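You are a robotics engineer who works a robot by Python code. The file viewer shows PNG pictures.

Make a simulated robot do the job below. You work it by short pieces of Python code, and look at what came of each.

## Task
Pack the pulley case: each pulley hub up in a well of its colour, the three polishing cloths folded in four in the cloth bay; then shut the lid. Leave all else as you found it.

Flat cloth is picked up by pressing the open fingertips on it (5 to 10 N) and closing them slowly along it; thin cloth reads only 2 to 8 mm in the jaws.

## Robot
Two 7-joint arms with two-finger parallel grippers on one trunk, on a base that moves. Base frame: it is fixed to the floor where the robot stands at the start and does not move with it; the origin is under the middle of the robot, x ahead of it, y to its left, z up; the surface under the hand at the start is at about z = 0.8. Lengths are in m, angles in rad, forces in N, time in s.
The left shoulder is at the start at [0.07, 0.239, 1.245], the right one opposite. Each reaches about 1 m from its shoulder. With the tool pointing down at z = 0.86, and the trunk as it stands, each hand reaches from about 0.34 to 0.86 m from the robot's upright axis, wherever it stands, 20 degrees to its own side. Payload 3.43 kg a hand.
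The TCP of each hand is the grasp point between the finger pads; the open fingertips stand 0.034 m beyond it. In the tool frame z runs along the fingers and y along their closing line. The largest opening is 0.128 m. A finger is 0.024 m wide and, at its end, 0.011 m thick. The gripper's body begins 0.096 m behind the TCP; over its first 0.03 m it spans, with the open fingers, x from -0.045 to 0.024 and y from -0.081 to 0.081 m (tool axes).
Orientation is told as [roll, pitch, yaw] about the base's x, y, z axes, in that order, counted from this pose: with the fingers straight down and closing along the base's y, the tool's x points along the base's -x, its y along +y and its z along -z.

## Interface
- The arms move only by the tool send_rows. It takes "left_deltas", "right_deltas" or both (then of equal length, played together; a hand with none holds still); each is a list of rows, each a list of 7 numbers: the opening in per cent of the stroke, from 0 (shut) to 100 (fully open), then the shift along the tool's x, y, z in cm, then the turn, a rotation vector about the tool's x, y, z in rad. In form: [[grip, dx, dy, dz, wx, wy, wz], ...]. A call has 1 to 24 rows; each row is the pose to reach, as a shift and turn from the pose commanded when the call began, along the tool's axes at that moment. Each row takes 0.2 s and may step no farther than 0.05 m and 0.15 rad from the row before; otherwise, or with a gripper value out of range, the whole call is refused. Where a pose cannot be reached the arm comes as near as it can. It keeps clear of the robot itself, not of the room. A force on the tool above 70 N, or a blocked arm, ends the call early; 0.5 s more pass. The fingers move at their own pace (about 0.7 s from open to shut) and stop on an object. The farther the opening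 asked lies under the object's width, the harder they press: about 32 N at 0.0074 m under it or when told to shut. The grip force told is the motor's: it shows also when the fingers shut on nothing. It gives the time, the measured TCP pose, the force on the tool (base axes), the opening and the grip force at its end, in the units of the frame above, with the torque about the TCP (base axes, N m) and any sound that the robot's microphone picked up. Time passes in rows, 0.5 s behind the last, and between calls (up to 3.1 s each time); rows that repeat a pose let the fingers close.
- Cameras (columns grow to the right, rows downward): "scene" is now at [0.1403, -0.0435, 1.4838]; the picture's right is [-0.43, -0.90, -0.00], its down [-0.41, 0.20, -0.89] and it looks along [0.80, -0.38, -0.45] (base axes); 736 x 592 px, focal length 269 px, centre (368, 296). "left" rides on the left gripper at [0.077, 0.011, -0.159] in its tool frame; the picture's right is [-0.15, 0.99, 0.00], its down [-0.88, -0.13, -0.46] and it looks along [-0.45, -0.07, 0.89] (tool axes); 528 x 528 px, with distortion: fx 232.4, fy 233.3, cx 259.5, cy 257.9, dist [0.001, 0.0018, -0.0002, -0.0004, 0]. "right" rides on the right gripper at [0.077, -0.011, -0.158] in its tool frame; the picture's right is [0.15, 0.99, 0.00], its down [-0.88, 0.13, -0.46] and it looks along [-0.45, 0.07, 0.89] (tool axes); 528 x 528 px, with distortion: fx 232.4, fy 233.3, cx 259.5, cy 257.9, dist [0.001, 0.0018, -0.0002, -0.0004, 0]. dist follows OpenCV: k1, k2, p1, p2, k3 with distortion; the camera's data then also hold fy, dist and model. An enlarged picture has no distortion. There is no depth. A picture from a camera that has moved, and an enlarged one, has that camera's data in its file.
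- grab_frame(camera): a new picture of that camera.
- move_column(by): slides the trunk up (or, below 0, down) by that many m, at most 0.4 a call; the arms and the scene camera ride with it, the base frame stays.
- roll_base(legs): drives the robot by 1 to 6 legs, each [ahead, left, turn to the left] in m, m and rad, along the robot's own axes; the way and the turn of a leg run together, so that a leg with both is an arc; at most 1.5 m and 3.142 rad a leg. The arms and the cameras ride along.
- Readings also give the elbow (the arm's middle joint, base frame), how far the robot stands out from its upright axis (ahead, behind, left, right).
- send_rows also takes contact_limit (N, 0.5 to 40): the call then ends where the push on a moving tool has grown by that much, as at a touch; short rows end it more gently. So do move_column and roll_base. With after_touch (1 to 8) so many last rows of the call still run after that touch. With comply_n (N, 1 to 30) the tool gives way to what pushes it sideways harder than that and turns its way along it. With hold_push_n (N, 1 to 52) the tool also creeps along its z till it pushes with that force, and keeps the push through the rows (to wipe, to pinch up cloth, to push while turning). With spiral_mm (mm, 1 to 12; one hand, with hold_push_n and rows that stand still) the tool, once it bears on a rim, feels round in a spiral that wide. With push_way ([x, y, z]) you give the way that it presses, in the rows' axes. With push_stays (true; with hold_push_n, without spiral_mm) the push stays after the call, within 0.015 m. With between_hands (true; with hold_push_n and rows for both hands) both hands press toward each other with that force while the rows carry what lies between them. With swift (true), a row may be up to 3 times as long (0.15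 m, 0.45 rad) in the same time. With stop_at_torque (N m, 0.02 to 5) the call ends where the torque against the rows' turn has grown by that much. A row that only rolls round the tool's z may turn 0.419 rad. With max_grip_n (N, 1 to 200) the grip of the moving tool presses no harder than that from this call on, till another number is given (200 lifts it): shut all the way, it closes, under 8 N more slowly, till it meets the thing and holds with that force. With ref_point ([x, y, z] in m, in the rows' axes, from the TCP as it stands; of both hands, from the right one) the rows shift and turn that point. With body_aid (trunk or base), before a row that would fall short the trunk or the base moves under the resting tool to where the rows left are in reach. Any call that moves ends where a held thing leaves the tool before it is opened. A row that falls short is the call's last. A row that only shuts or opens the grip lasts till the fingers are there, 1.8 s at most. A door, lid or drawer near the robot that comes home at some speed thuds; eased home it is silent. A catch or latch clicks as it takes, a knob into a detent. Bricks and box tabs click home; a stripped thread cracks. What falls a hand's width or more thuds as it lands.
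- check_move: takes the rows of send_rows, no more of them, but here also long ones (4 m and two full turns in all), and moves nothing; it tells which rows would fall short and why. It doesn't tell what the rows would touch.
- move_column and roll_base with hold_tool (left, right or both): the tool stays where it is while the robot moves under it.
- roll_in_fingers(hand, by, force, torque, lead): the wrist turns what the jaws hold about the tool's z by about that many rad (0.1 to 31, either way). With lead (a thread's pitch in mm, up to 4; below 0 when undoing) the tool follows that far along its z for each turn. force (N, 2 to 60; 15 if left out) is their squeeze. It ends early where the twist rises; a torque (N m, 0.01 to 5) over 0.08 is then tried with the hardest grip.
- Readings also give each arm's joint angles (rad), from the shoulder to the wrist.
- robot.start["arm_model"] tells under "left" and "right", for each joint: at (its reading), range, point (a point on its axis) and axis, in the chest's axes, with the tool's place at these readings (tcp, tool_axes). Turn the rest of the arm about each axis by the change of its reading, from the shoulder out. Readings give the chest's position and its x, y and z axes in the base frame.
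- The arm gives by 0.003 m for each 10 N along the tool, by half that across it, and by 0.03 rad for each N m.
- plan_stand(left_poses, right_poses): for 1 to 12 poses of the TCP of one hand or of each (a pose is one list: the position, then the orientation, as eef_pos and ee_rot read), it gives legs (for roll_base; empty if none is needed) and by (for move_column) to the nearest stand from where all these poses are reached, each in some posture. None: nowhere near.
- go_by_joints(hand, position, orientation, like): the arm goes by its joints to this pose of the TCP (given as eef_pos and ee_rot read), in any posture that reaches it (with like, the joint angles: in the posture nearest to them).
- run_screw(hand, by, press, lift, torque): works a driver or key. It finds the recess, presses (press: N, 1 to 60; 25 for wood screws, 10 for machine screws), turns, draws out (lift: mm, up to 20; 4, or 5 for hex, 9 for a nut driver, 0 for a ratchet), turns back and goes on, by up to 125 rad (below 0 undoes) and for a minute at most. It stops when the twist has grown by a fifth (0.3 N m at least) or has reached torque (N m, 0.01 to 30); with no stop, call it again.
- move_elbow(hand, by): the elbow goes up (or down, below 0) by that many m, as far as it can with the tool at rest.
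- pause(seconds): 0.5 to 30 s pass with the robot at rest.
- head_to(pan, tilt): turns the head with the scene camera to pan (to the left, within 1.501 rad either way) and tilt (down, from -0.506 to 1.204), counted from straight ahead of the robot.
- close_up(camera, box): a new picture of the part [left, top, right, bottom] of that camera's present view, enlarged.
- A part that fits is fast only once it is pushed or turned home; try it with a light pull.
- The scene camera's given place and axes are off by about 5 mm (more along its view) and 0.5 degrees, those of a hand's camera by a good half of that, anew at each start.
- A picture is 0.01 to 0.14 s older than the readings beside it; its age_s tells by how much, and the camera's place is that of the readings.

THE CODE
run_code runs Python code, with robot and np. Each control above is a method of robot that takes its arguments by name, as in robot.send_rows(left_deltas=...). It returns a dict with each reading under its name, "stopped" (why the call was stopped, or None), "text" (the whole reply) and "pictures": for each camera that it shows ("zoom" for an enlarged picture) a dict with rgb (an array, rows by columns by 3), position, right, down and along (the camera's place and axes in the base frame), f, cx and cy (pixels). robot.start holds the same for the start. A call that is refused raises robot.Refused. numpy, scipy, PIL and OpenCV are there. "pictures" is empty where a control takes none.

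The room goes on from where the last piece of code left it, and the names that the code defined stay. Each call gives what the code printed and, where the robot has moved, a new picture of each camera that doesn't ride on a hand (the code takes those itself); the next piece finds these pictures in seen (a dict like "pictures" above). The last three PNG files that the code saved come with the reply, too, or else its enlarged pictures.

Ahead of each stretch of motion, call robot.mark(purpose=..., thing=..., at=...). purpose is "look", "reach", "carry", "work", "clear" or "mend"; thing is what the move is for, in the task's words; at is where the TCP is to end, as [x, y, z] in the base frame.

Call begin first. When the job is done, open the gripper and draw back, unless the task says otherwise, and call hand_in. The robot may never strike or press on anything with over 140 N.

Request:
begin()

```text
The code runs in /workdir/runs/start0.
t: 0.0
left_eef_pos: [0.5224, -0.0168, 1.1322]
left_ee_rot: [0.0, -0.002, 0.002]
left_ft_force: [0.0, 0.0, 0.0]
left_ft_torque: [0.0, 0.0, 0.0]
left_width: 0.1281
left_gripper_force: 0.2
left_joint angles: [1.895, 0.265, -1.635, 1.806, -1.265, 1.518, -1.618]
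left_elbow: [0.471, 0.32, 1.377]
right_eef_pos: [0.3432, -0.4659, 1.1636]
right_ee_rot: [0.002, 0.002, 0.0]
right_ft_force: [0.0, 0.0, 0.0]
right_ft_torque: [0.0, 0.0, 0.0]
right_width: 0.1281
right_gripper_force: 0.1
right_joint angles: [2.393, 1.55, -1.869, 2.293, -1.197, 1.943, -2.33]
right_elbow: [0.105, -0.667, 1.268]
trunk travel left (down, up): [-0.725, 0.215]
robot x, y, heading: [-0.0026, 0.004, -0.004]
stands out: [0.58, 0.3, 0.38, 0.74]
chest position: [0.0039, -0.0023, 1.2447]
chest axes: [[1.0, 0.0, -0.0032], [0.0, 1.0, 0.0019], [0.0032, -0.0019, 1.0]]
head pan, tilt: [-0.445, 0.466]
at 0 s; pictures: scene
```

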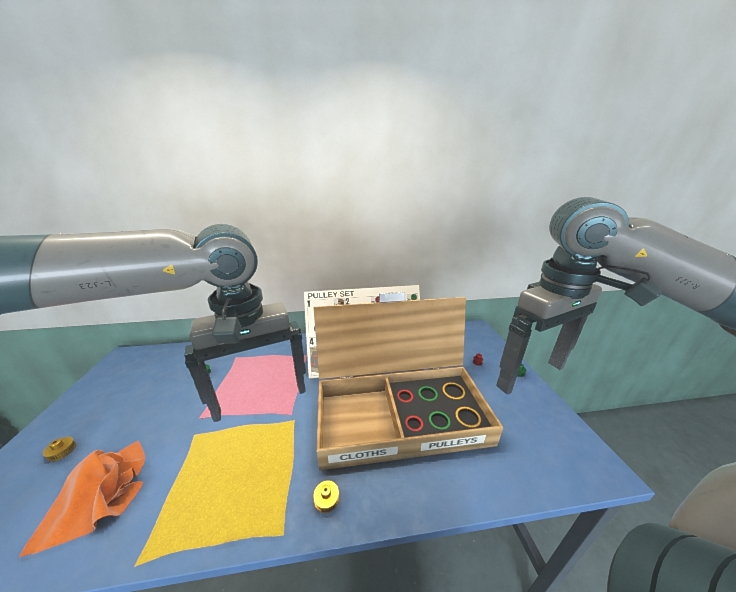

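```python
import numpy as np, cv2, json
from PIL import Image
print(robot.start.keys())
print(robot.start['arm_model'])
print({k:v for k,v in robot.start['pictures']['scene'].items() if k!='rgb'})
def save(p,name,s=1):
    im=Image.fromarray(p['rgb'])
    if s!=1: im=im.resize((int(im.width*s),int(im.height*s)),Image.LANCZOS)
    im.save(name)
L0=robot.grab_frame(camera='left')['pictures']['left']
R0=robot.grab_frame(camera='right')['pictures']['right']
S0=robot.grab_frame(camera='scene')['pictures']['scene']
print({k:v for k,v in L0.items() if k!='rgb'})
save(L0,'l.png',2);save(R0,'r.png',2);save(S0,'s.png',2)
```

```text
dict_keys(['stopped', 'text', 't', 'left_eef_pos', 'left_ee_rot', 'left_ft_force', 'left_ft_torque', 'left_width', 'left_gripper_force', 'left_joint angles', 'left_elbow', 'right_eef_pos', 'right_ee_rot', 'right_ft_force', 'right_ft_torque', 'right_width', 'right_gripper_force', 'right_joint angles', 'right_elbow', 'trunk travel left (down, up)', 'robot x, y, heading', 'stands out', 'chest position', 'chest axes', 'head pan, tilt', 'pictures', 'arm_model'])
{'left': {'at': [1.8949, 0.26546, -1.63607, 1.80676, -1.26624, 1.51826, -1.61722], 'range': [[-1.15192, 2.96706], [-0.40143, 2.56563], [-2.56563, 2.56563], [0.03491, 2.51327], [-2.86234, 2.86234], [-2.00713, 2.00713], [-3.00197, 3.00197]], 'point': [[0.0661, 0.1656, 0.0003], [0.0661, 0.2417, 0.0001], [0.1835, 0.2755, 0.0399], [0.4663, 0.323, 0.1336], [0.5025, 0.2165, 0.1384], [0.5134, -0.0118, 0.1272], [0.5139, -0.012, 0.0722]], 'axis': [[0.0, -1.0, 0.0019], [-0.3215, 0.0018, 0.9469], [-0.9137, -0.2629, -0.3098], [0.3046, 0.0612, -0.9505], [-0.0478, 0.9977, 0.0489], [0.9988, 0.0475, 0.0077], [-0.0078, 0.0032, 1.0]], 'slides': [False, False, False, False, False, False, False], 'tcp': [0.5153, -0.0126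, -0.1088], 'tool_axes': [[-1.0, -0.0011, -0.0078], [-0.001, 1.0, -0.0032], [0.0078, -0.0032, -1.0]]}, 'right': {'at': [2.3925, 1.54933, -1.86925, 2.29301, -1.19677, 1.94325, -2.33036], 'range': [[-1.15192, 2.96706], [-0.40143, 2.56563], [-2.56563, 2.56563], [0.03491, 2.51327], [-2.86234, 2.86234], [-2.00713, 2.00713], [-3.00197, 3.00197]], 'point': [[0.0661, -0.161, 0.0009], [0.0661, -0.2371, 0.001], [0.0679, -0.3656, 0.0033], [0.1005, -0.6647, 0.0249], [0.1883, -0.6158, 0.0755], [0.3346, -0.4609, 0.1592], [0.3349, -0.4611, 0.1042]], 'axis': [[0.0, -1.0, 0.0019], [0.7344, -0.0013, -0.6787], [0.0145, -0.9997, 0.0176], [-0.5025, 0.0079, 0.8645], [0.6391, 0.6769, 0.3653], [-0.7256, 0.6881, -0.0055], [0.0051, -0.0027, -1.0]], 'slides': [False, False, False, False, False, False, False], 'tcp': [0.3358, -0.4616, -0.0768], 'tool_axes': [[-1.0, -0.0008, -0.005], [-0.0008, 1.0, -0.0027], [0.0051, -0.0027, -1.0]]}}
{'position': array([ 0.1403, -0.0435,  1.4838]), 'right': array([-4.302e-01, -9.027e-01, -3.000e-04]), 'down': array([-0.4091,  0.1952, -0.8914]), 'along': array([ 0.8047, -0.3833, -0.4533]), 'f': 268.9, 'cx': 368.0, 'cy': 296.0, 'age_s': 0.018}
{'position': array([ 0.4447, -0.0055,  1.2909]), 'right': array([0.1474, 0.9891, 0.0021]), 'down': array([ 0.8794, -0.132 ,  0.4574]), 'along': array([ 0.4527, -0.0655, -0.8893]), 'f': 232.4, 'cx': 259.5, 'cy': 257.9, 'fy': 233.3, 'dist': array([ 0.001 ,  0.0018, -0.0002, -0.0004,  0.    ]), 'model': 'radial', 'age_s': 0.04}
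at 0 s; pictures: l.png, r.png, s.png
```

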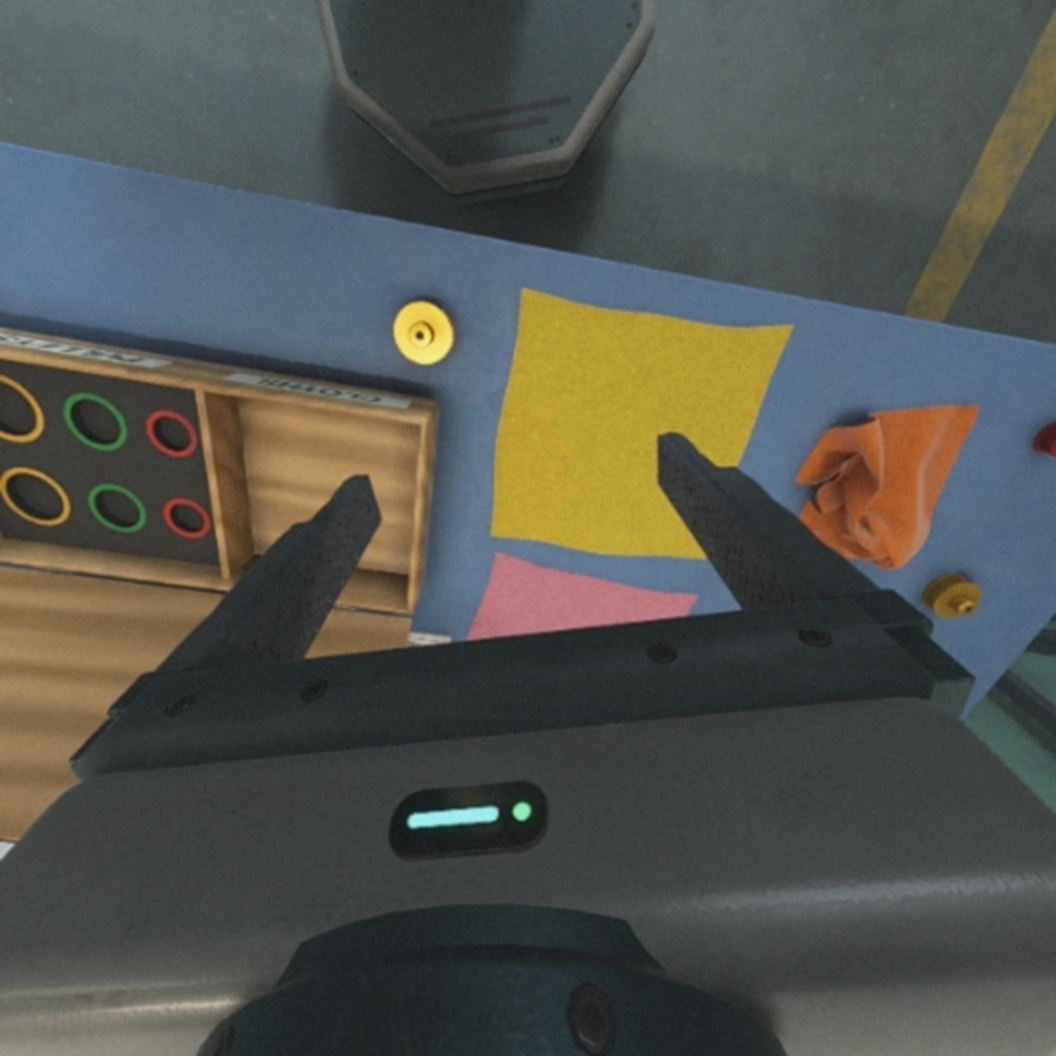

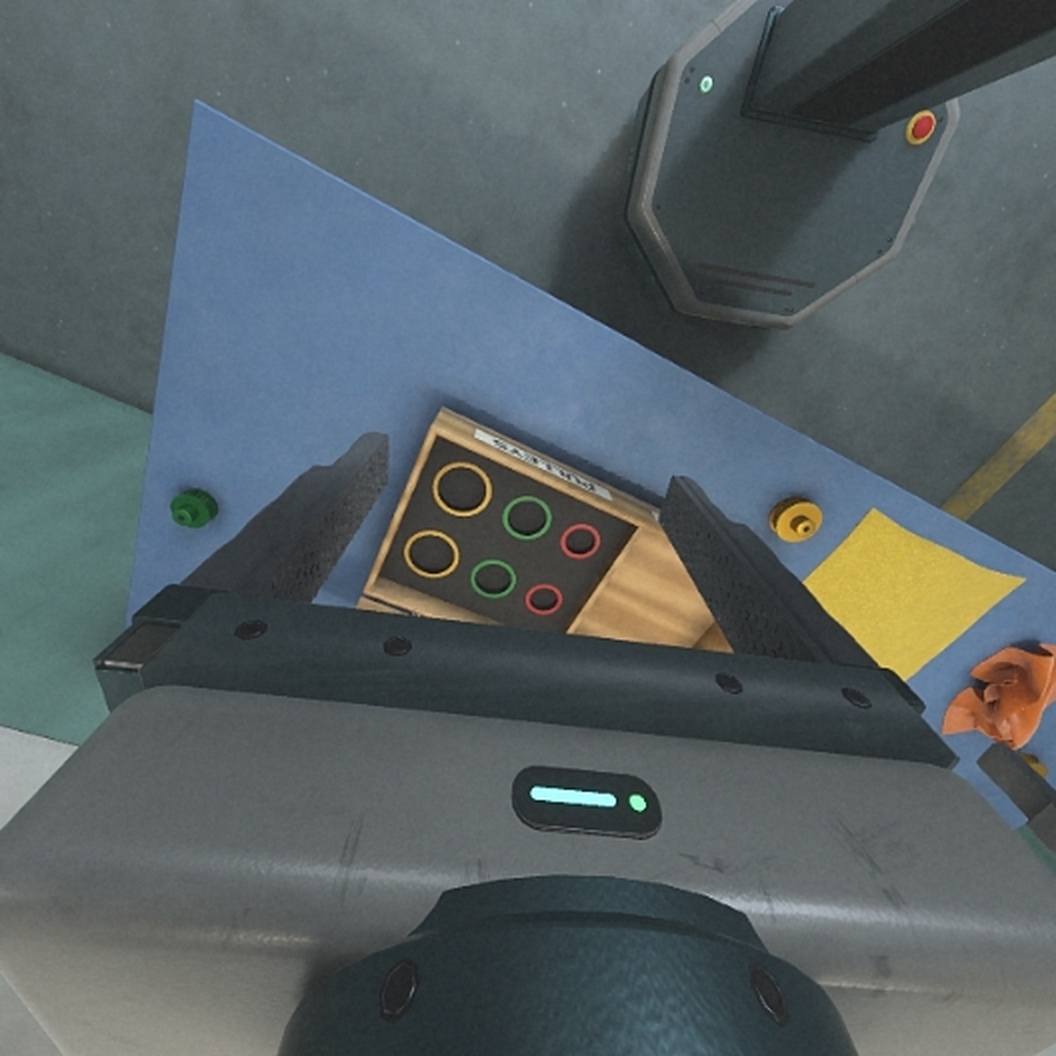

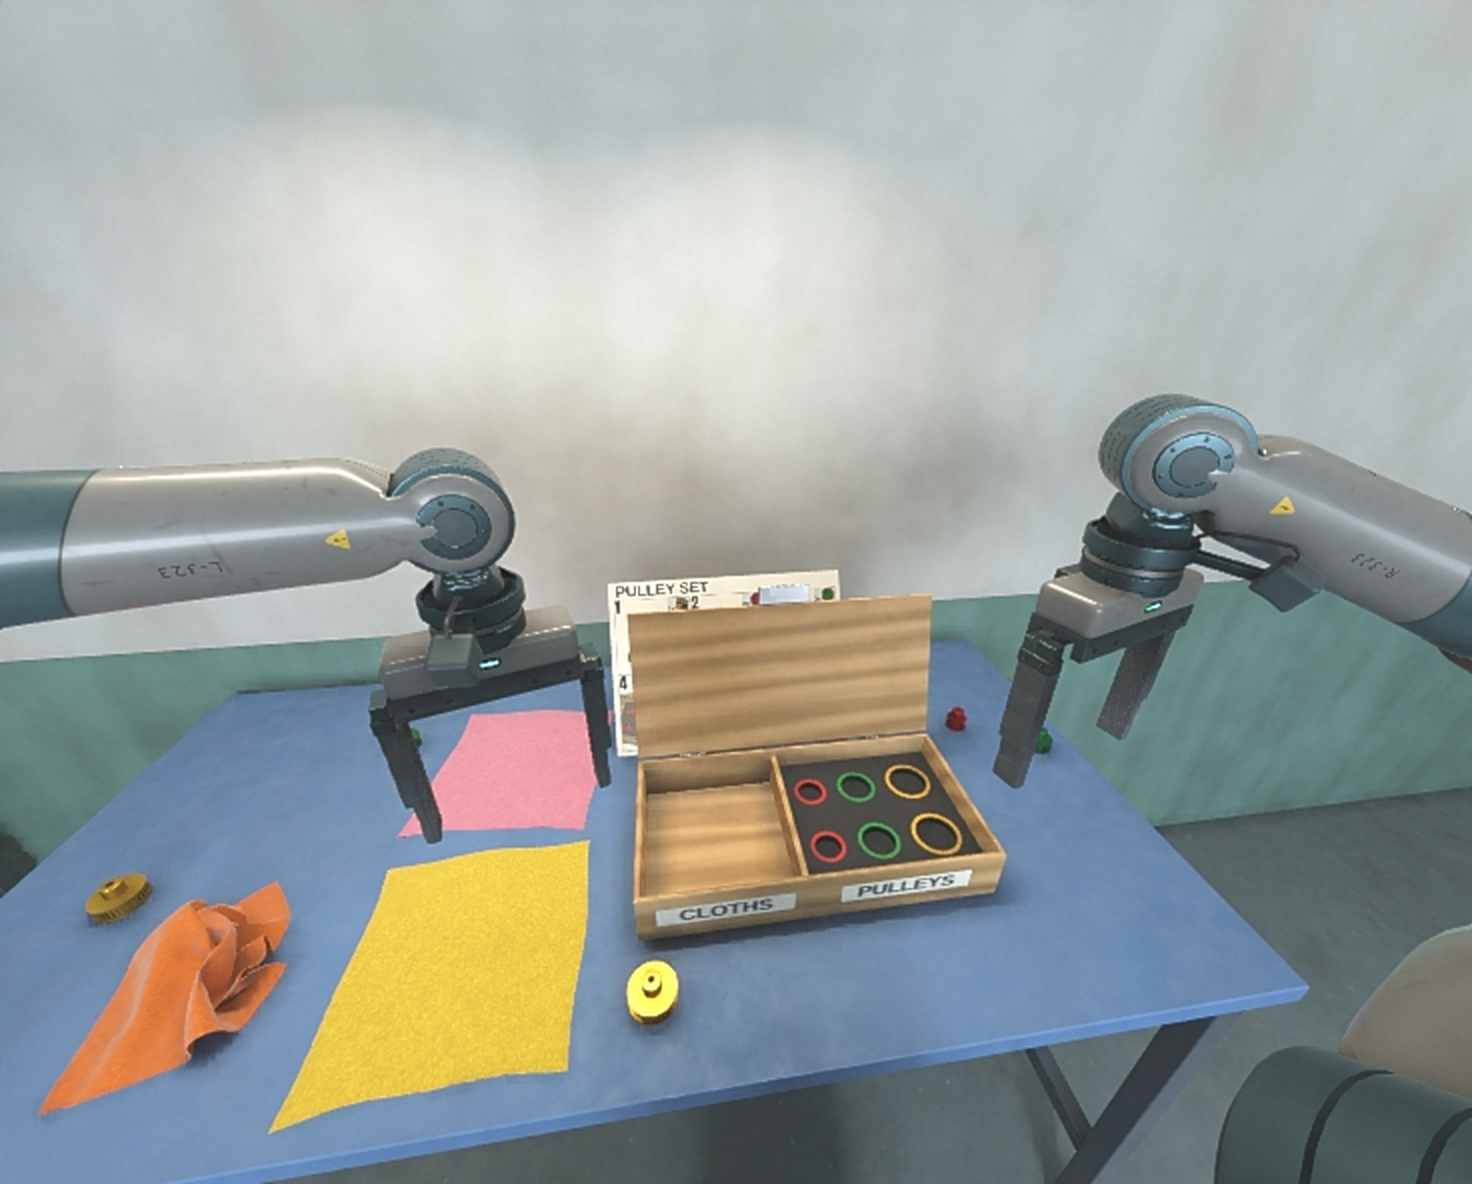

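```python
def cu(cam,box,name=None):
    p=robot.close_up(camera=cam,box=box)['pictures']['zoom']
    if name: save(p,name)
    return p
Z1=cu('scene',[290,270,440,400],'z1.png')
Z2=cu('scene',[300,340,540,520],'z2.png')
Z3=cu('scene',[0,400,200,580],'z3.png')
print(Z1['rgb'].shape,{k:v for k,v in Z1.items() if k!='rgb'})
```

```text
(592, 736, 3) {'position': array([ 0.1403, -0.0435,  1.4838]), 'right': array([-4.302e-01, -9.027e-01, -3.000e-04]), 'down': array([-0.4091,  0.1952, -0.8914]), 'along': array([ 0.8047, -0.3833, -0.4533]), 'f': 1224.7, 'cx': 381.7, 'cy': 118.4, 'age_s': 0.018}
at 0 s; pictures: z1.png, z2.png, z3.png
```

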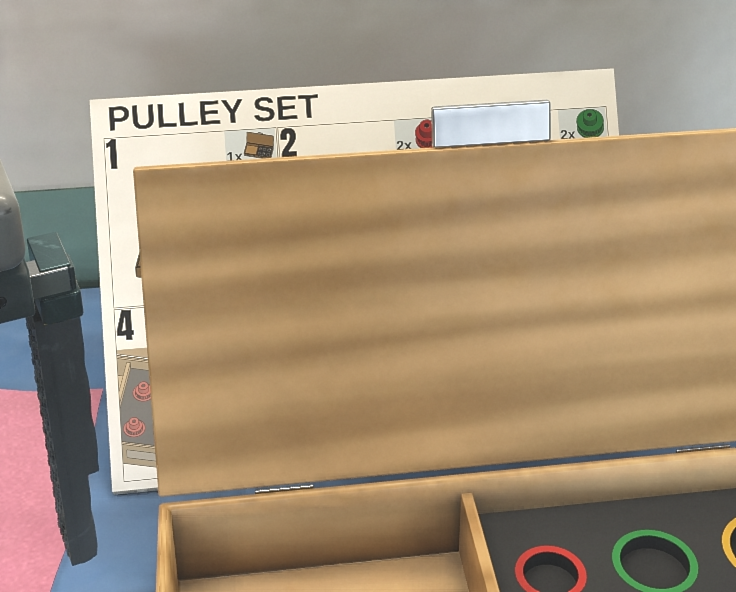

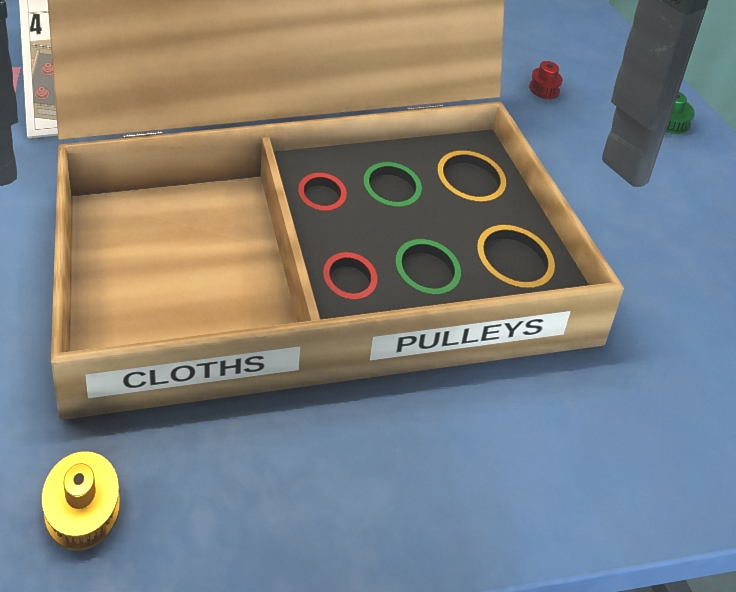

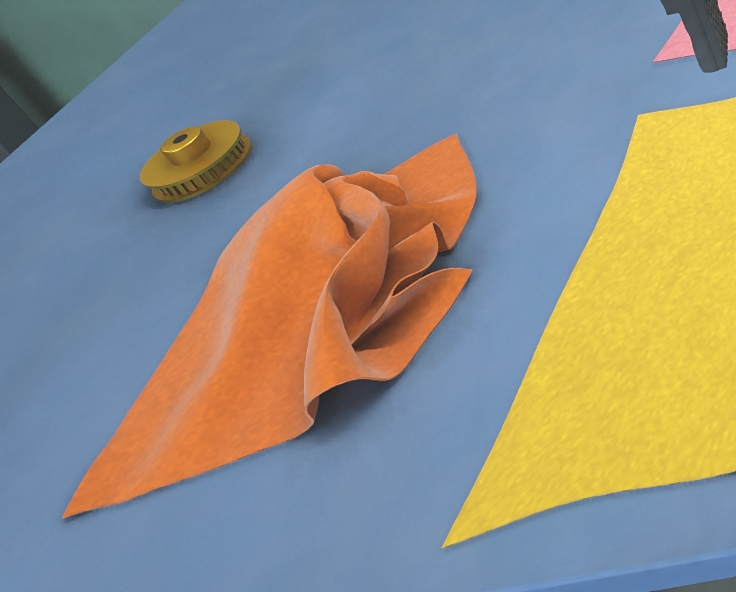

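```python
def ray(p,u,v):
    fx=p['f'];fy=p.get('fy',fx)
    x=(u-p['cx'])/fx;y=(v-p['cy'])/fy
    d=np.array(p['along'])+x*np.array(p['right'])+y*np.array(p['down'])
    return np.array(p['position']),d/np.linalg.norm(d)
def hit(p,u,v,z):
    o,d=ray(p,u,v); return o+d*(z-o[2])/d[2]
def proj(p,X):
    X=np.asarray(X,float)-p['position']
    z=X@p['along']
    return np.stack([p['cx']+p['f']*(X@p['right'])/z,p['cy']+p.get('fy',p['f'])*(X@p['down'])/z],-1)
def tri(*obs):
    A=np.zeros((3,3));b=np.zeros(3);R=[]
    for p,u,v in obs:
        o,d=ray(p,u,v);M=np.eye(3)-np.outer(d,d);A+=M;b+=M@o;R.append((M,o))
    X=np.linalg.solve(A,b)
    return X,[round(float(np.linalg.norm(M@(X-o))),4) for M,o in R]
np.set_printoptions(precision=4,suppress=True)
print(tri((S0,589/2,841/2),(L0,492/2,535/2)))
print(tri((S0,568/2,1071/2),(L0,522/2,288/2),(R0,874/2,508/2)))
print(tri((S0,270/2,1132/2),(L0,794/2,324/2),(R0,1025/2,577/2)))
print(tri((S0,39/2,1113/2),(L0,979/2,405/2)))
print('table corner',tri((S0,1308/2,988/2),(R0,195/2,99/2)))
print('yellow hub',tri((S0,651/2,979/2),(L0,419/2,335/2),(R0,805/2,528/2)))
print('box FR',tri((S0,1005/2,853/2),(R0,437/2,420/2)))
print('box FL',tri((S0,635/2,900/2),(L0,434/2,408/2)))
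for n,s,l,r in [('yF',(936,833),None,(462,488)),('yB',(907,781),(36,496),(431,553)),('gF',(879,840),(95,421),(527,517)),('gB',(856,786),(117,508),(493,578)),('rF',(828,846),(171,434),(580,541)),('rB',(810,792),(187,518),(544,599))]:
    o=[(S0,s[0]/2,s[1]/2),(R0,r[0]/2,r[1]/2)]
    if l:o.append((L0,l[0]/2,l[1]/2))
    print(n,tri(*o))
```

```text
(array([ 0.7124, -0.0783,  0.807 ]), [0.0015, 0.0015])
(array([ 0.4545, -0.0033,  0.8046]), [0.0013, 0.0009, 0.0007])
(array([0.5262, 0.2566, 0.8008]), [0.0023, 0.0007, 0.0019])
(array([0.6354, 0.4562, 0.8068]), [0.0019, 0.0019])
table corner (array([ 0.1709, -0.7712,  0.8083]), [0.0031, 0.0031])
yellow hub (array([ 0.4793, -0.1021,  0.8396]), [0.0012, 0.0008, 0.0007])
box FR (array([ 0.3976, -0.535 ,  0.8953]), [0.0023, 0.0023])
box FL (array([ 0.5354, -0.0987,  0.8947]), [0.0073, 0.0073])
yF (array([ 0.4794, -0.5086,  0.8555]), [0.0007, 0.0007])
yB (array([ 0.5732, -0.5392,  0.8471]), [0.0033, 0.0011, 0.0024])
gF (array([ 0.508 , -0.4326,  0.8476]), [0.0029, 0.0007, 0.0024])
gB (array([ 0.5981, -0.4614,  0.8481]), [0.0035, 0.0015, 0.0023])
rF (array([ 0.5309, -0.3655,  0.8471]), [0.0022, 0.0007, 0.0017])
rB (array([ 0.6204, -0.3935,  0.8472]), [0.0024, 0.0009, 0.0017])
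at 0 s; pictures: none, as the robot has not moved
```

```python
def topmap(p,z,xr=(0.1,1.4),yr=(-1.0,0.9),res=0.0015,name=None,grid=0.1,rot=0.0):
    # picture up = +x , left = +y (in a frame turned by rot)
    xs=np.arange(xr[1],xr[0],-res);ys=np.arange(yr[1],yr[0],-res)
    X,Y=np.meshgrid(xs,ys,indexing='ij')
    c,s=np.cos(rot),np.sin(rot)
    P=np.stack([c*X-s*Y,s*X+c*Y,np.full_like(X,z)],-1)
    uv=proj(p,P).astype(np.float32)
    behind=((P-p['position'])@p['along'])<0.01
    uv[behind]=-10
    im=cv2.remap(p['rgb'],uv[...,0],uv[...,1],cv2.INTER_CUBIC)
    if grid:
        ov=im.copy()
        for gx in np.arange(np.ceil(xr[0]/grid)*grid,xr[1],grid):
            r=int(round((xr[1]-gx)/res));cv2.line(ov,(0,r),(im.shape[1],r),(255,255,255),1)
        for gy in np.arange(np.ceil(yr[0]/grid)*grid,yr[1],grid):
            c_=int(round((yr[1]-gy)/res));cv2.line(ov,(c_,0),(c_,im.shape[0]),(255,255,255),1)
        im=cv2.addWeighted(ov,0.3,im,0.7,0)
        for gx in np.arange(np.ceil(xr[0]/grid)*grid,xr[1],grid):
            r=int(round((xr[1]-gx)/res));cv2.putText(im,'%.2f'%gx,(2,r-2),0,0.4,(255,255,255),1)
        for gy in np.arange(np.ceil(yr[0]/grid)*grid,yr[1],grid):
            c_=int(round((yr[1]-gy)/res));cv2.putText(im,'%.2f'%gy,(c_+2,12),0,0.4,(255,255,255),1)
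    if name: Image.fromarray(im).save(name)
    return im
topmap(S0,0.802,xr=(0.1,1.7),yr=(-1.3,0.9),res=0.0018,name='m1.png');
topmap(L0,0.802,xr=(0.2,1.1),yr=(-0.7,0.9),res=0.0014,name='m2.png');
```

```text
at 0 s; pictures: m1.png, m2.png
```

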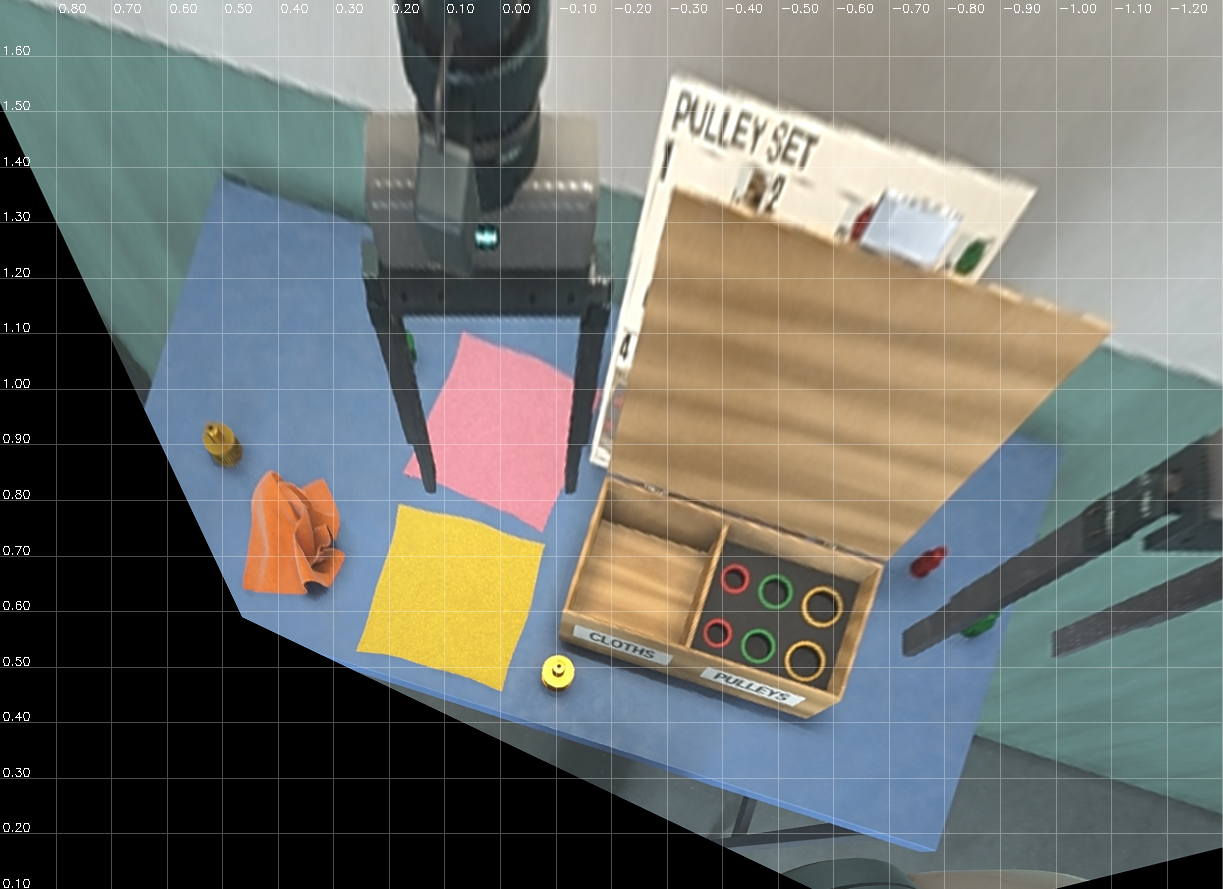

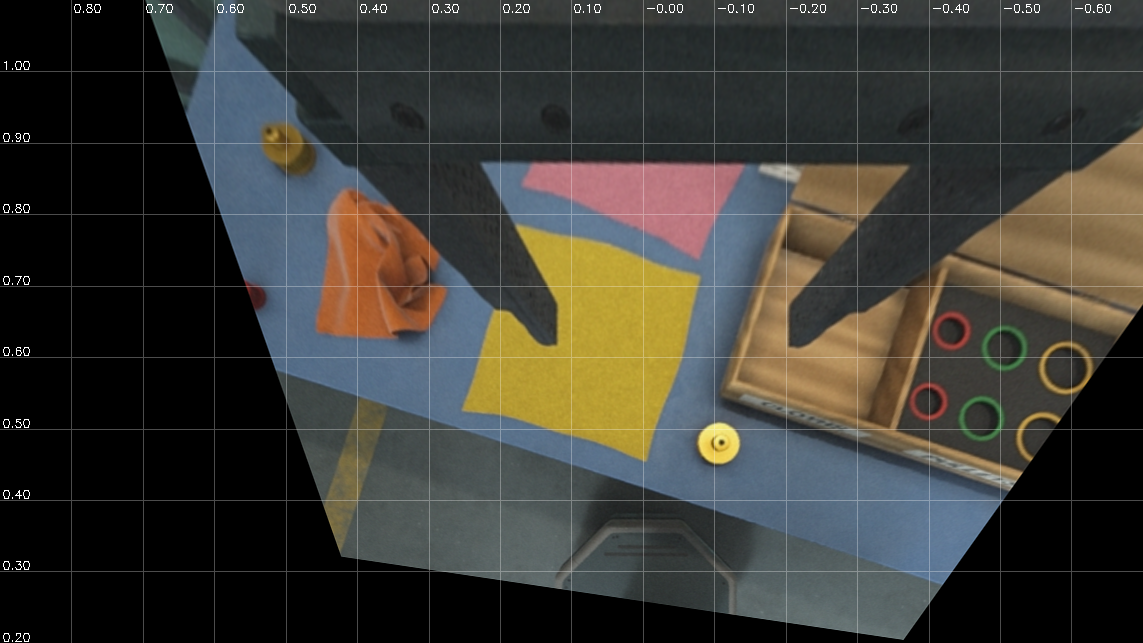

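```python
def cub(cam,u,v,h):
    return cu(cam,[u-h,v-h,u+h,v+h])
def sheet(ps,name,cols=3,size=400):
    ims=[np.array(Image.fromarray(p['rgb'] if isinstance(p,dict) else p).resize((size,int(size*(p['rgb'] if isinstance(p,dict) else p).shape[0]/(p['rgb'] if isinstance(p,dict) else p).shape[1])),Image.LANCZOS)) for p in ps]
    H=max(i.shape[0] for i in ims)
    rows=(len(ims)+cols-1)//cols
    out=np.zeros((rows*H,cols*size,3),np.uint8)
    for k,i in enumerate(ims): out[(k//cols)*H:(k//cols)*H+i.shape[0],(k%cols)*size:(k%cols+1)*size]=i
    Image.fromarray(out).save(name)
a=cub('scene',326,495,30);b=cub('scene',478,359,30);c=cub('scene',520,370,30);d=cub('scene',205,368,30)
e=cub('left',497,220,30);f=cub('right',97,254,30)
sheet([a,b,c,d,e,f],'z1.png',size=480)
print(a['f'],e['f'],e['rgb'].shape)
ZY_s=a;ZR2_s=b;ZG2_s=c;ZG2_r=f
ZY_l=cub('left',211,166,44);save(ZY_l,'z2.png')
ZW_r=cu('right',[195,215,315,335],'z3.png')
```

```text
2653.5 2055.0 (528, 528, 3)
at 0 s; pictures: z1.png, z2.png, z3.png
```

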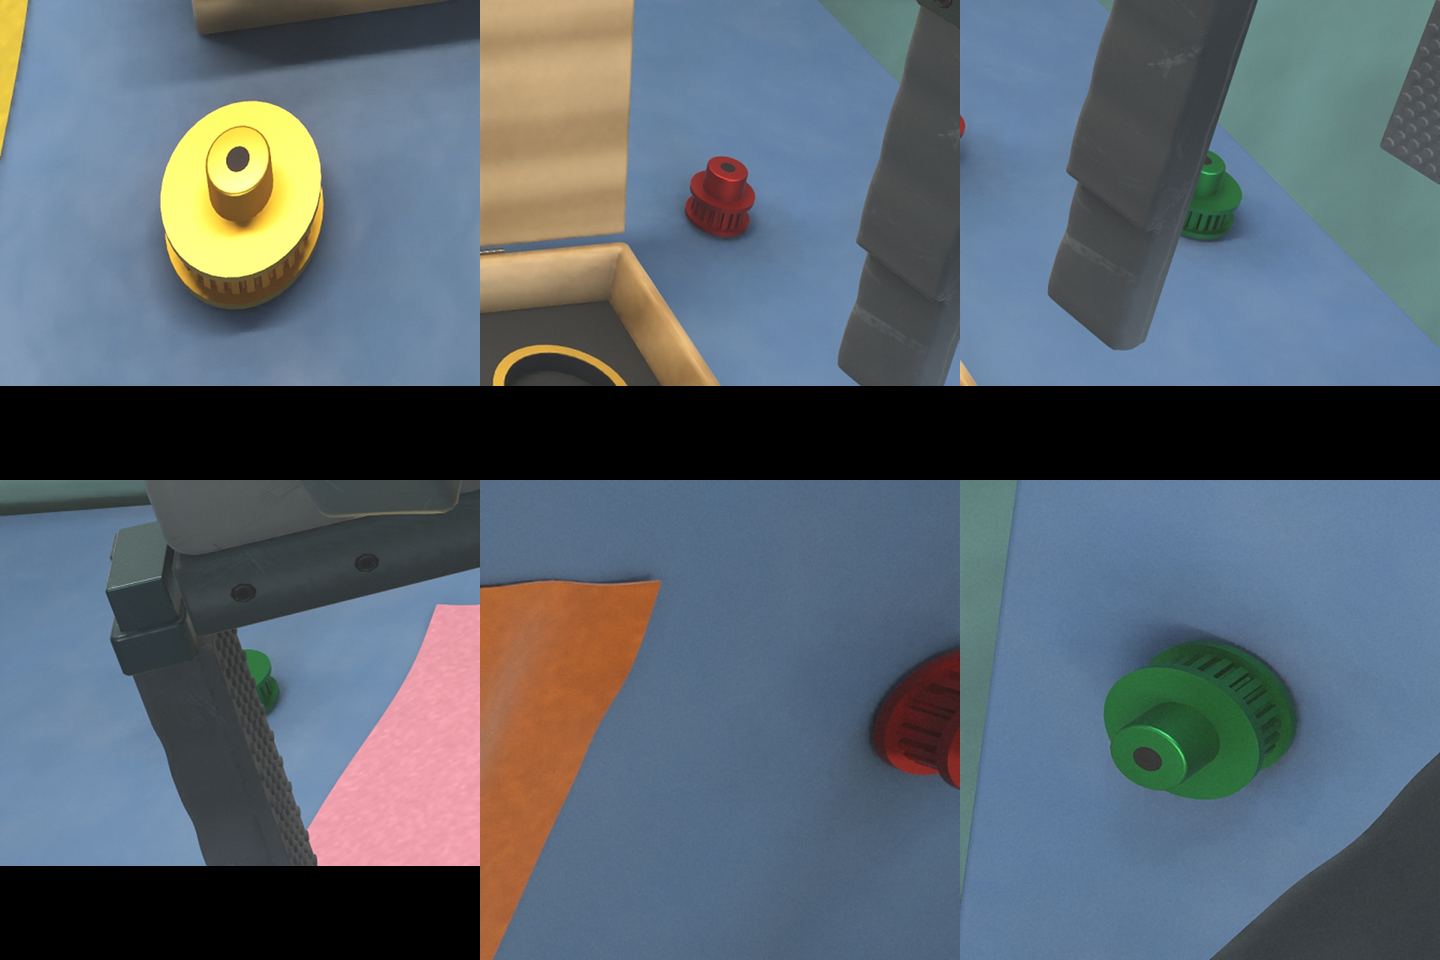

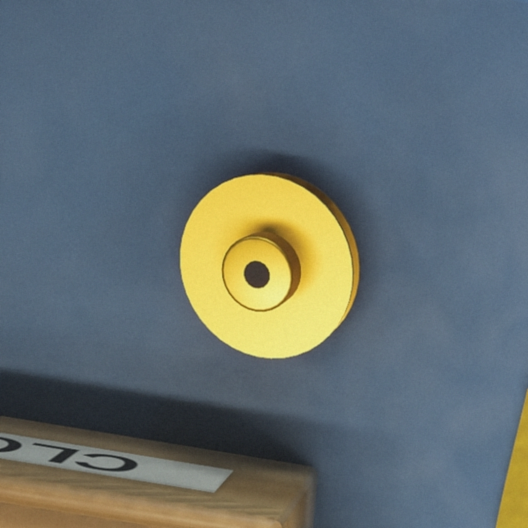

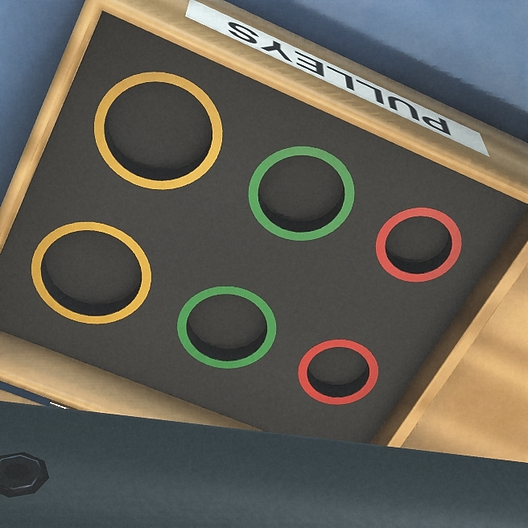

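```python
from scipy.optimize import least_squares
def hits(p,uv,z):
    uv=np.asarray(uv,float)
    d=p['along'][None]+((uv[:,0]-p['cx'])/p['f'])[:,None]*p['right'][None]+((uv[:,1]-p['cy'])/p.get('fy',p['f']))[:,None]*p['down'][None]
    return p['position'][None]+d*((z-p['position'][2])/d[:,2])[:,None]
def circ(P):
    A=np.c_[2*P[:,0],2*P[:,1],np.ones(len(P))];b=(P[:,:2]**2).sum(1)
    s=np.linalg.lstsq(A,b,rcond=None)[0];c=s[:2];r=np.sqrt(s[2]+c@c)
    f=least_squares(lambda q:np.hypot(P[:,0]-q[0],P[:,1]-q[1])-q[2],[c[0],c[1],r],loss='cauchy',f_scale=0.0003)
    return f.x,np.std(f.fun)
def cmask(p,col):
    h=cv2.cvtColor(p['rgb'],cv2.COLOR_RGB2HSV).astype(int);H,S,V=h[...,0],h[...,1],h[...,2]
    if col=='r': m=((H<8)|(H>170))&(S>100)&(V>90)
    if col=='g': m=(H>50)&(H<80)&(S>70)&(V>80)
    if col=='y': m=(H>14)&(H<35)&(S>135)&(V>130)
    return m.astype(np.uint8)
def rings(p,z,verbose=True):
    out=[]
    for col in 'rgy':
        cs,hi=cv2.findContours(cmask(p,col),cv2.RETR_CCOMP,cv2.CHAIN_APPROX_NONE)
        for c,h in zip(cs,hi[0] if hi is not None else []):
            if h[3]>=0 and cv2.contourArea(c)>150:
                qi,ei=circ(hits(p,c[:,0,:]+0.5,z));qo,eo=circ(hits(p,cs[h[3]][:,0,:]+0.5,z))
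                if ei<0.001:
                    out.append((col,qi,qo))
                    if verbose:print(col,qi,qo,round(ei,5),round(eo,5))
    return out
print('right');w1=rings(ZW_r,0.848)
print('scene');w2=rings(Z2,0.848)
ZW_l=cu('left',[0,170,120,290]);print('left');w3=rings(ZW_l,0.848)
cs,_=cv2.findContours(cmask(ZY_l,'y'),cv2.RETR_EXTERNAL,cv2.CHAIN_APPROX_NONE)
c=max(cs,key=cv2.contourArea)[:,0,:]
print(circ(hits(ZY_l,c[c[:,0]<300]+.5,0.822)))
print(tri((ZY_l,257,274),(ZY_s,237.5*736/480,158.5*736/480)))
print(hits(ZY_l,[[222,272],[292,272]],0.84))
save(ZY_s,'z1.png');save(ZR2_s,'z2.png');save(ZG2_r,'z3.png')
```

```text
right
r [ 0.62   -0.3931  0.018 ] [ 0.6199 -0.3931  0.0232] 0.00018 0.00019
r [ 0.5306 -0.3646  0.018 ] [ 0.5305 -0.3647  0.0231] 0.00017 0.00016
g [ 0.5986 -0.46    0.0228] [ 0.5986 -0.4601  0.0278] 0.00018 0.00018
g [ 0.509  -0.4316  0.023 ] [ 0.5092 -0.4318  0.0276] 0.00031 0.00031
y [ 0.5739 -0.5373  0.0284] [ 0.5739 -0.5373  0.0316] 0.00022 0.00023
y [ 0.4845 -0.5088  0.0284] [ 0.4845 -0.5089  0.0316] 0.00017 0.00018
scene
r [ 0.531  -0.3677  0.018 ] [ 0.5308 -0.3678  0.0239] 0.00027 0.00027
r [ 0.6217 -0.3967  0.0178] [ 0.6216 -0.3967  0.024 ] 0.00035 0.00031
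g [ 0.5091 -0.436   0.0231] [ 0.5091 -0.4359  0.0285] 0.0003 0.00029
g [ 0.6   -0.465  0.023] [ 0.5997 -0.4648  0.0286] 0.00038 0.00033
y [ 0.4837 -0.5143  0.0289] [ 0.4838 -0.5144  0.032 ] 0.00059 0.0006
y [ 0.5747 -0.5433  0.0289] [ 0.5745 -0.5432  0.0319] 0.00072 0.00073
left
r [ 0.6205 -0.3903  0.0179] [ 0.6205 -0.3903  0.0233] 0.00015 0.00017
r [ 0.5309 -0.3612  0.0179] [ 0.5309 -0.3613  0.0232] 0.00014 0.00016
g [ 0.5988 -0.4572  0.0228] [ 0.5988 -0.4572  0.0279] 0.00016 0.00016
g [ 0.5093 -0.428   0.0228] [ 0.5094 -0.428   0.0278] 0.00014 0.00014
y [ 0.5739 -0.5342  0.0276] [ 0.5739 -0.5341  0.0323] 0.00017 0.00016
(array([ 0.4726, -0.1057,  0.0192]), np.float64(0.0023938196859323332))
(array([ 0.4793, -0.1016,  0.8408]), [0.0009, 0.0009])
[[ 0.477  -0.1112  0.84  ]
 [ 0.4801 -0.0902  0.84  ]]
at 0 s; pictures: z1.png, z2.png, z3.png
```

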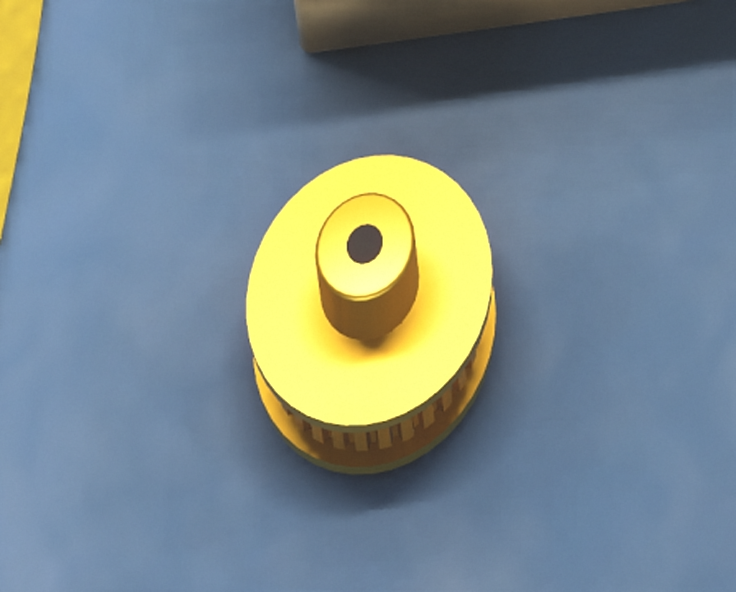

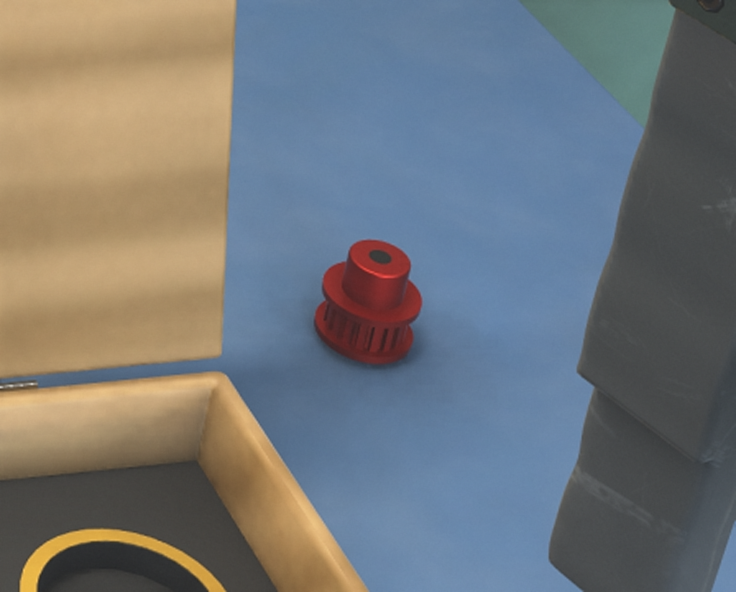

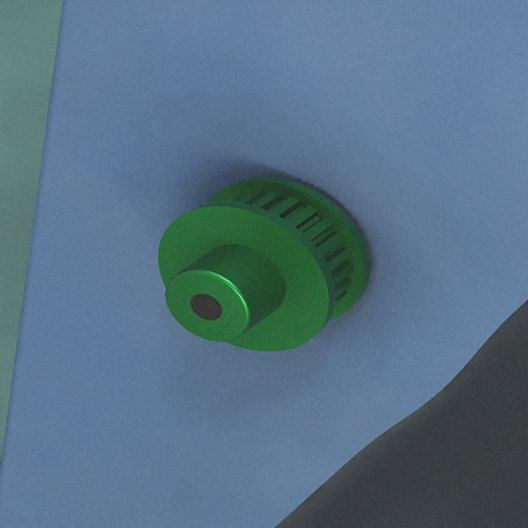

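```python
def fitpul(p,bot,top,hubc,hubr,z0=0.802):
    def f(q):
        x,y,R,h1,h2,r=q
        o=[]
        o+=list(np.hypot(*(hits(p,bot,z0)[:,:2]-[x,y]).T)-R)
        o+=list(np.hypot(*(hits(p,top,z0+h1)[:,:2]-[x,y]).T)-R)
        o+=list(3*(hits(p,[hubc],z0+h2)[0,:2]-[x,y]))
        o+=list(np.hypot(*(hits(p,hubr,z0+h2)[:,:2]-[x,y]).T)-r)
        return o
    c=hit(p,*hubc,z0+.04)
    s=least_squares(f,[c[0],c[1],.02,.02,.04,.01]);print(s.x,np.std(s.fun))
fitpul(ZG2_r,[(272,175),(320,189),(358,228),(371,270),(358,300)],[(158,252),(168,222),(215,205),(280,223),(320,266),(329,300),(315,335),(268,351)],(206,306),[(165,300),(200,270),(249,316),(220,341)])
fitpul(ZY_s,[(355,474),(300,458),(262,405),(430,450),(480,385)],[(385,155),(247,310),(492,265),(360,425),(290,200),(455,185)],(364.5,243.5),[(316,255),(414,235),(372,193),(358,299)])
fitpul(ZR2_s,[(374,365),(340,355),(316,328),(405,354)],[(322,282),(422,302),(385,322),(345,311),(335,265)],(380,257),[(348,254),(410,266),(376,239),(382,278)])
print(tri((ZG2_r,206,306),(c if 0 else ZG2_s,(1205-960)*736/480,160*736/480)))
# lid and case
for n,uv in dict(lidTL=(629,614),lidTR=(932,594),lidBL=(638,758),lidBR=(927,734),BL=(638,761),BR=(927,736),FR=(1005,853),FL=(635,901)).items():
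    P=hit(S0,uv[0]/2,uv[1]/2,0.872);print(n,P)
print(hit(S0,638/2,940/2,0.802),hit(S0,996/2,893/2,0.802))
ZB_l=cu('left',[90,170,250,330],'z1.png')
```

```text
[ 0.5715 -0.8315  0.0223  0.02    0.036   0.0106] 0.0002034939395031708
[ 0.4807 -0.1027  0.0273  0.0201  0.0365  0.0108] 0.00022311736504589328
[ 0.674  -0.7527  0.0174  0.0202  0.0366  0.0113] 0.00048342758997616973
(array([ 0.5543, -0.8119,  0.8649]), [0.0003, 0.0003])
lidTL [ 1.2317 -0.288   0.872 ]
lidTR [ 1.0062 -0.9967  0.872 ]
lidBL [ 0.776  -0.1767  0.872 ]
lidBR [ 0.6234 -0.623   0.872 ]
BL [ 0.7698 -0.1749  0.872 ]
BR [ 0.6198 -0.6195  0.872 ]
FR [ 0.4103 -0.5545  0.872 ]
FL [ 0.5525 -0.1079  0.872 ]
[ 0.5496 -0.1047  0.802 ] [ 0.4036 -0.5521  0.802 ]
at 0 s; pictures: z1.png
```

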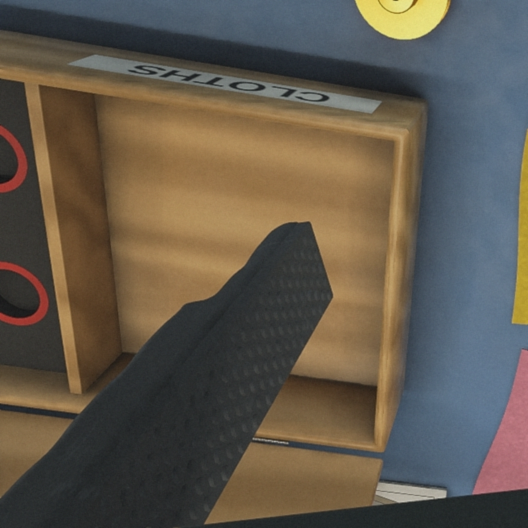

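```python
TH=-0.309
def W(u,w,z=0): 
    c,s=np.cos(TH),np.sin(TH);return np.array([c*u-s*w,s*u+c*w,z])
def U(P):
    P=np.asarray(P,float);c,s=np.cos(TH),np.sin(TH)
    o=P.copy();o[...,0]=c*P[...,0]+s*P[...,1];o[...,1]=-s*P[...,0]+c*P[...,1];return o
print(U(tri((ZB_l,410,131),(Z2,55,357))[0]),tri((ZB_l,410,131),(Z2,55,357))[1])
print(U(tri((ZB_l,380,447),(Z2,61,147))[0]))
print(U(tri((ZB_l,75,392),(Z2,265,140))[0]))
print(U(tri((ZB_l,33,86),(Z2,313,320))[0]))
print('floor',U(tri((ZB_l,376,385),(Z2,72,197))[0]),U(tri((ZB_l,122,353),(Z2,260,178))[0]))
topmap(Z2,0.878,xr=(0.45,0.85),yr=(-0.45,0.12),res=0.0005,rot=TH,grid=0.05,name='m1.png');
topmap(L0,0.878,xr=(0.45,0.85),yr=(-0.45,0.12),res=0.0005,rot=TH,grid=0.05,name='m2.png');
for w in w1: print(w[0],U(np.r_[w[1][:2],0]))
```

```text
[0.5533 0.0662 0.879 ] [0.0035, 0.0035]
[0.7709 0.0643 0.8811]
[ 0.7705 -0.1422  0.8642]
[ 0.5648 -0.1397  0.8668]
floor [0.7447 0.0546 0.8436] [ 0.7741 -0.1393  0.8078]
r [ 0.7101 -0.1859  0.    ]
r [ 0.6163 -0.1859  0.    ]
g [ 0.7101 -0.2562  0.    ]
g [ 0.6162 -0.2563  0.    ]
y [ 0.7101 -0.3373  0.    ]
y [ 0.6163 -0.3374  0.    ]
at 0 s; pictures: m1.png, m2.png
```

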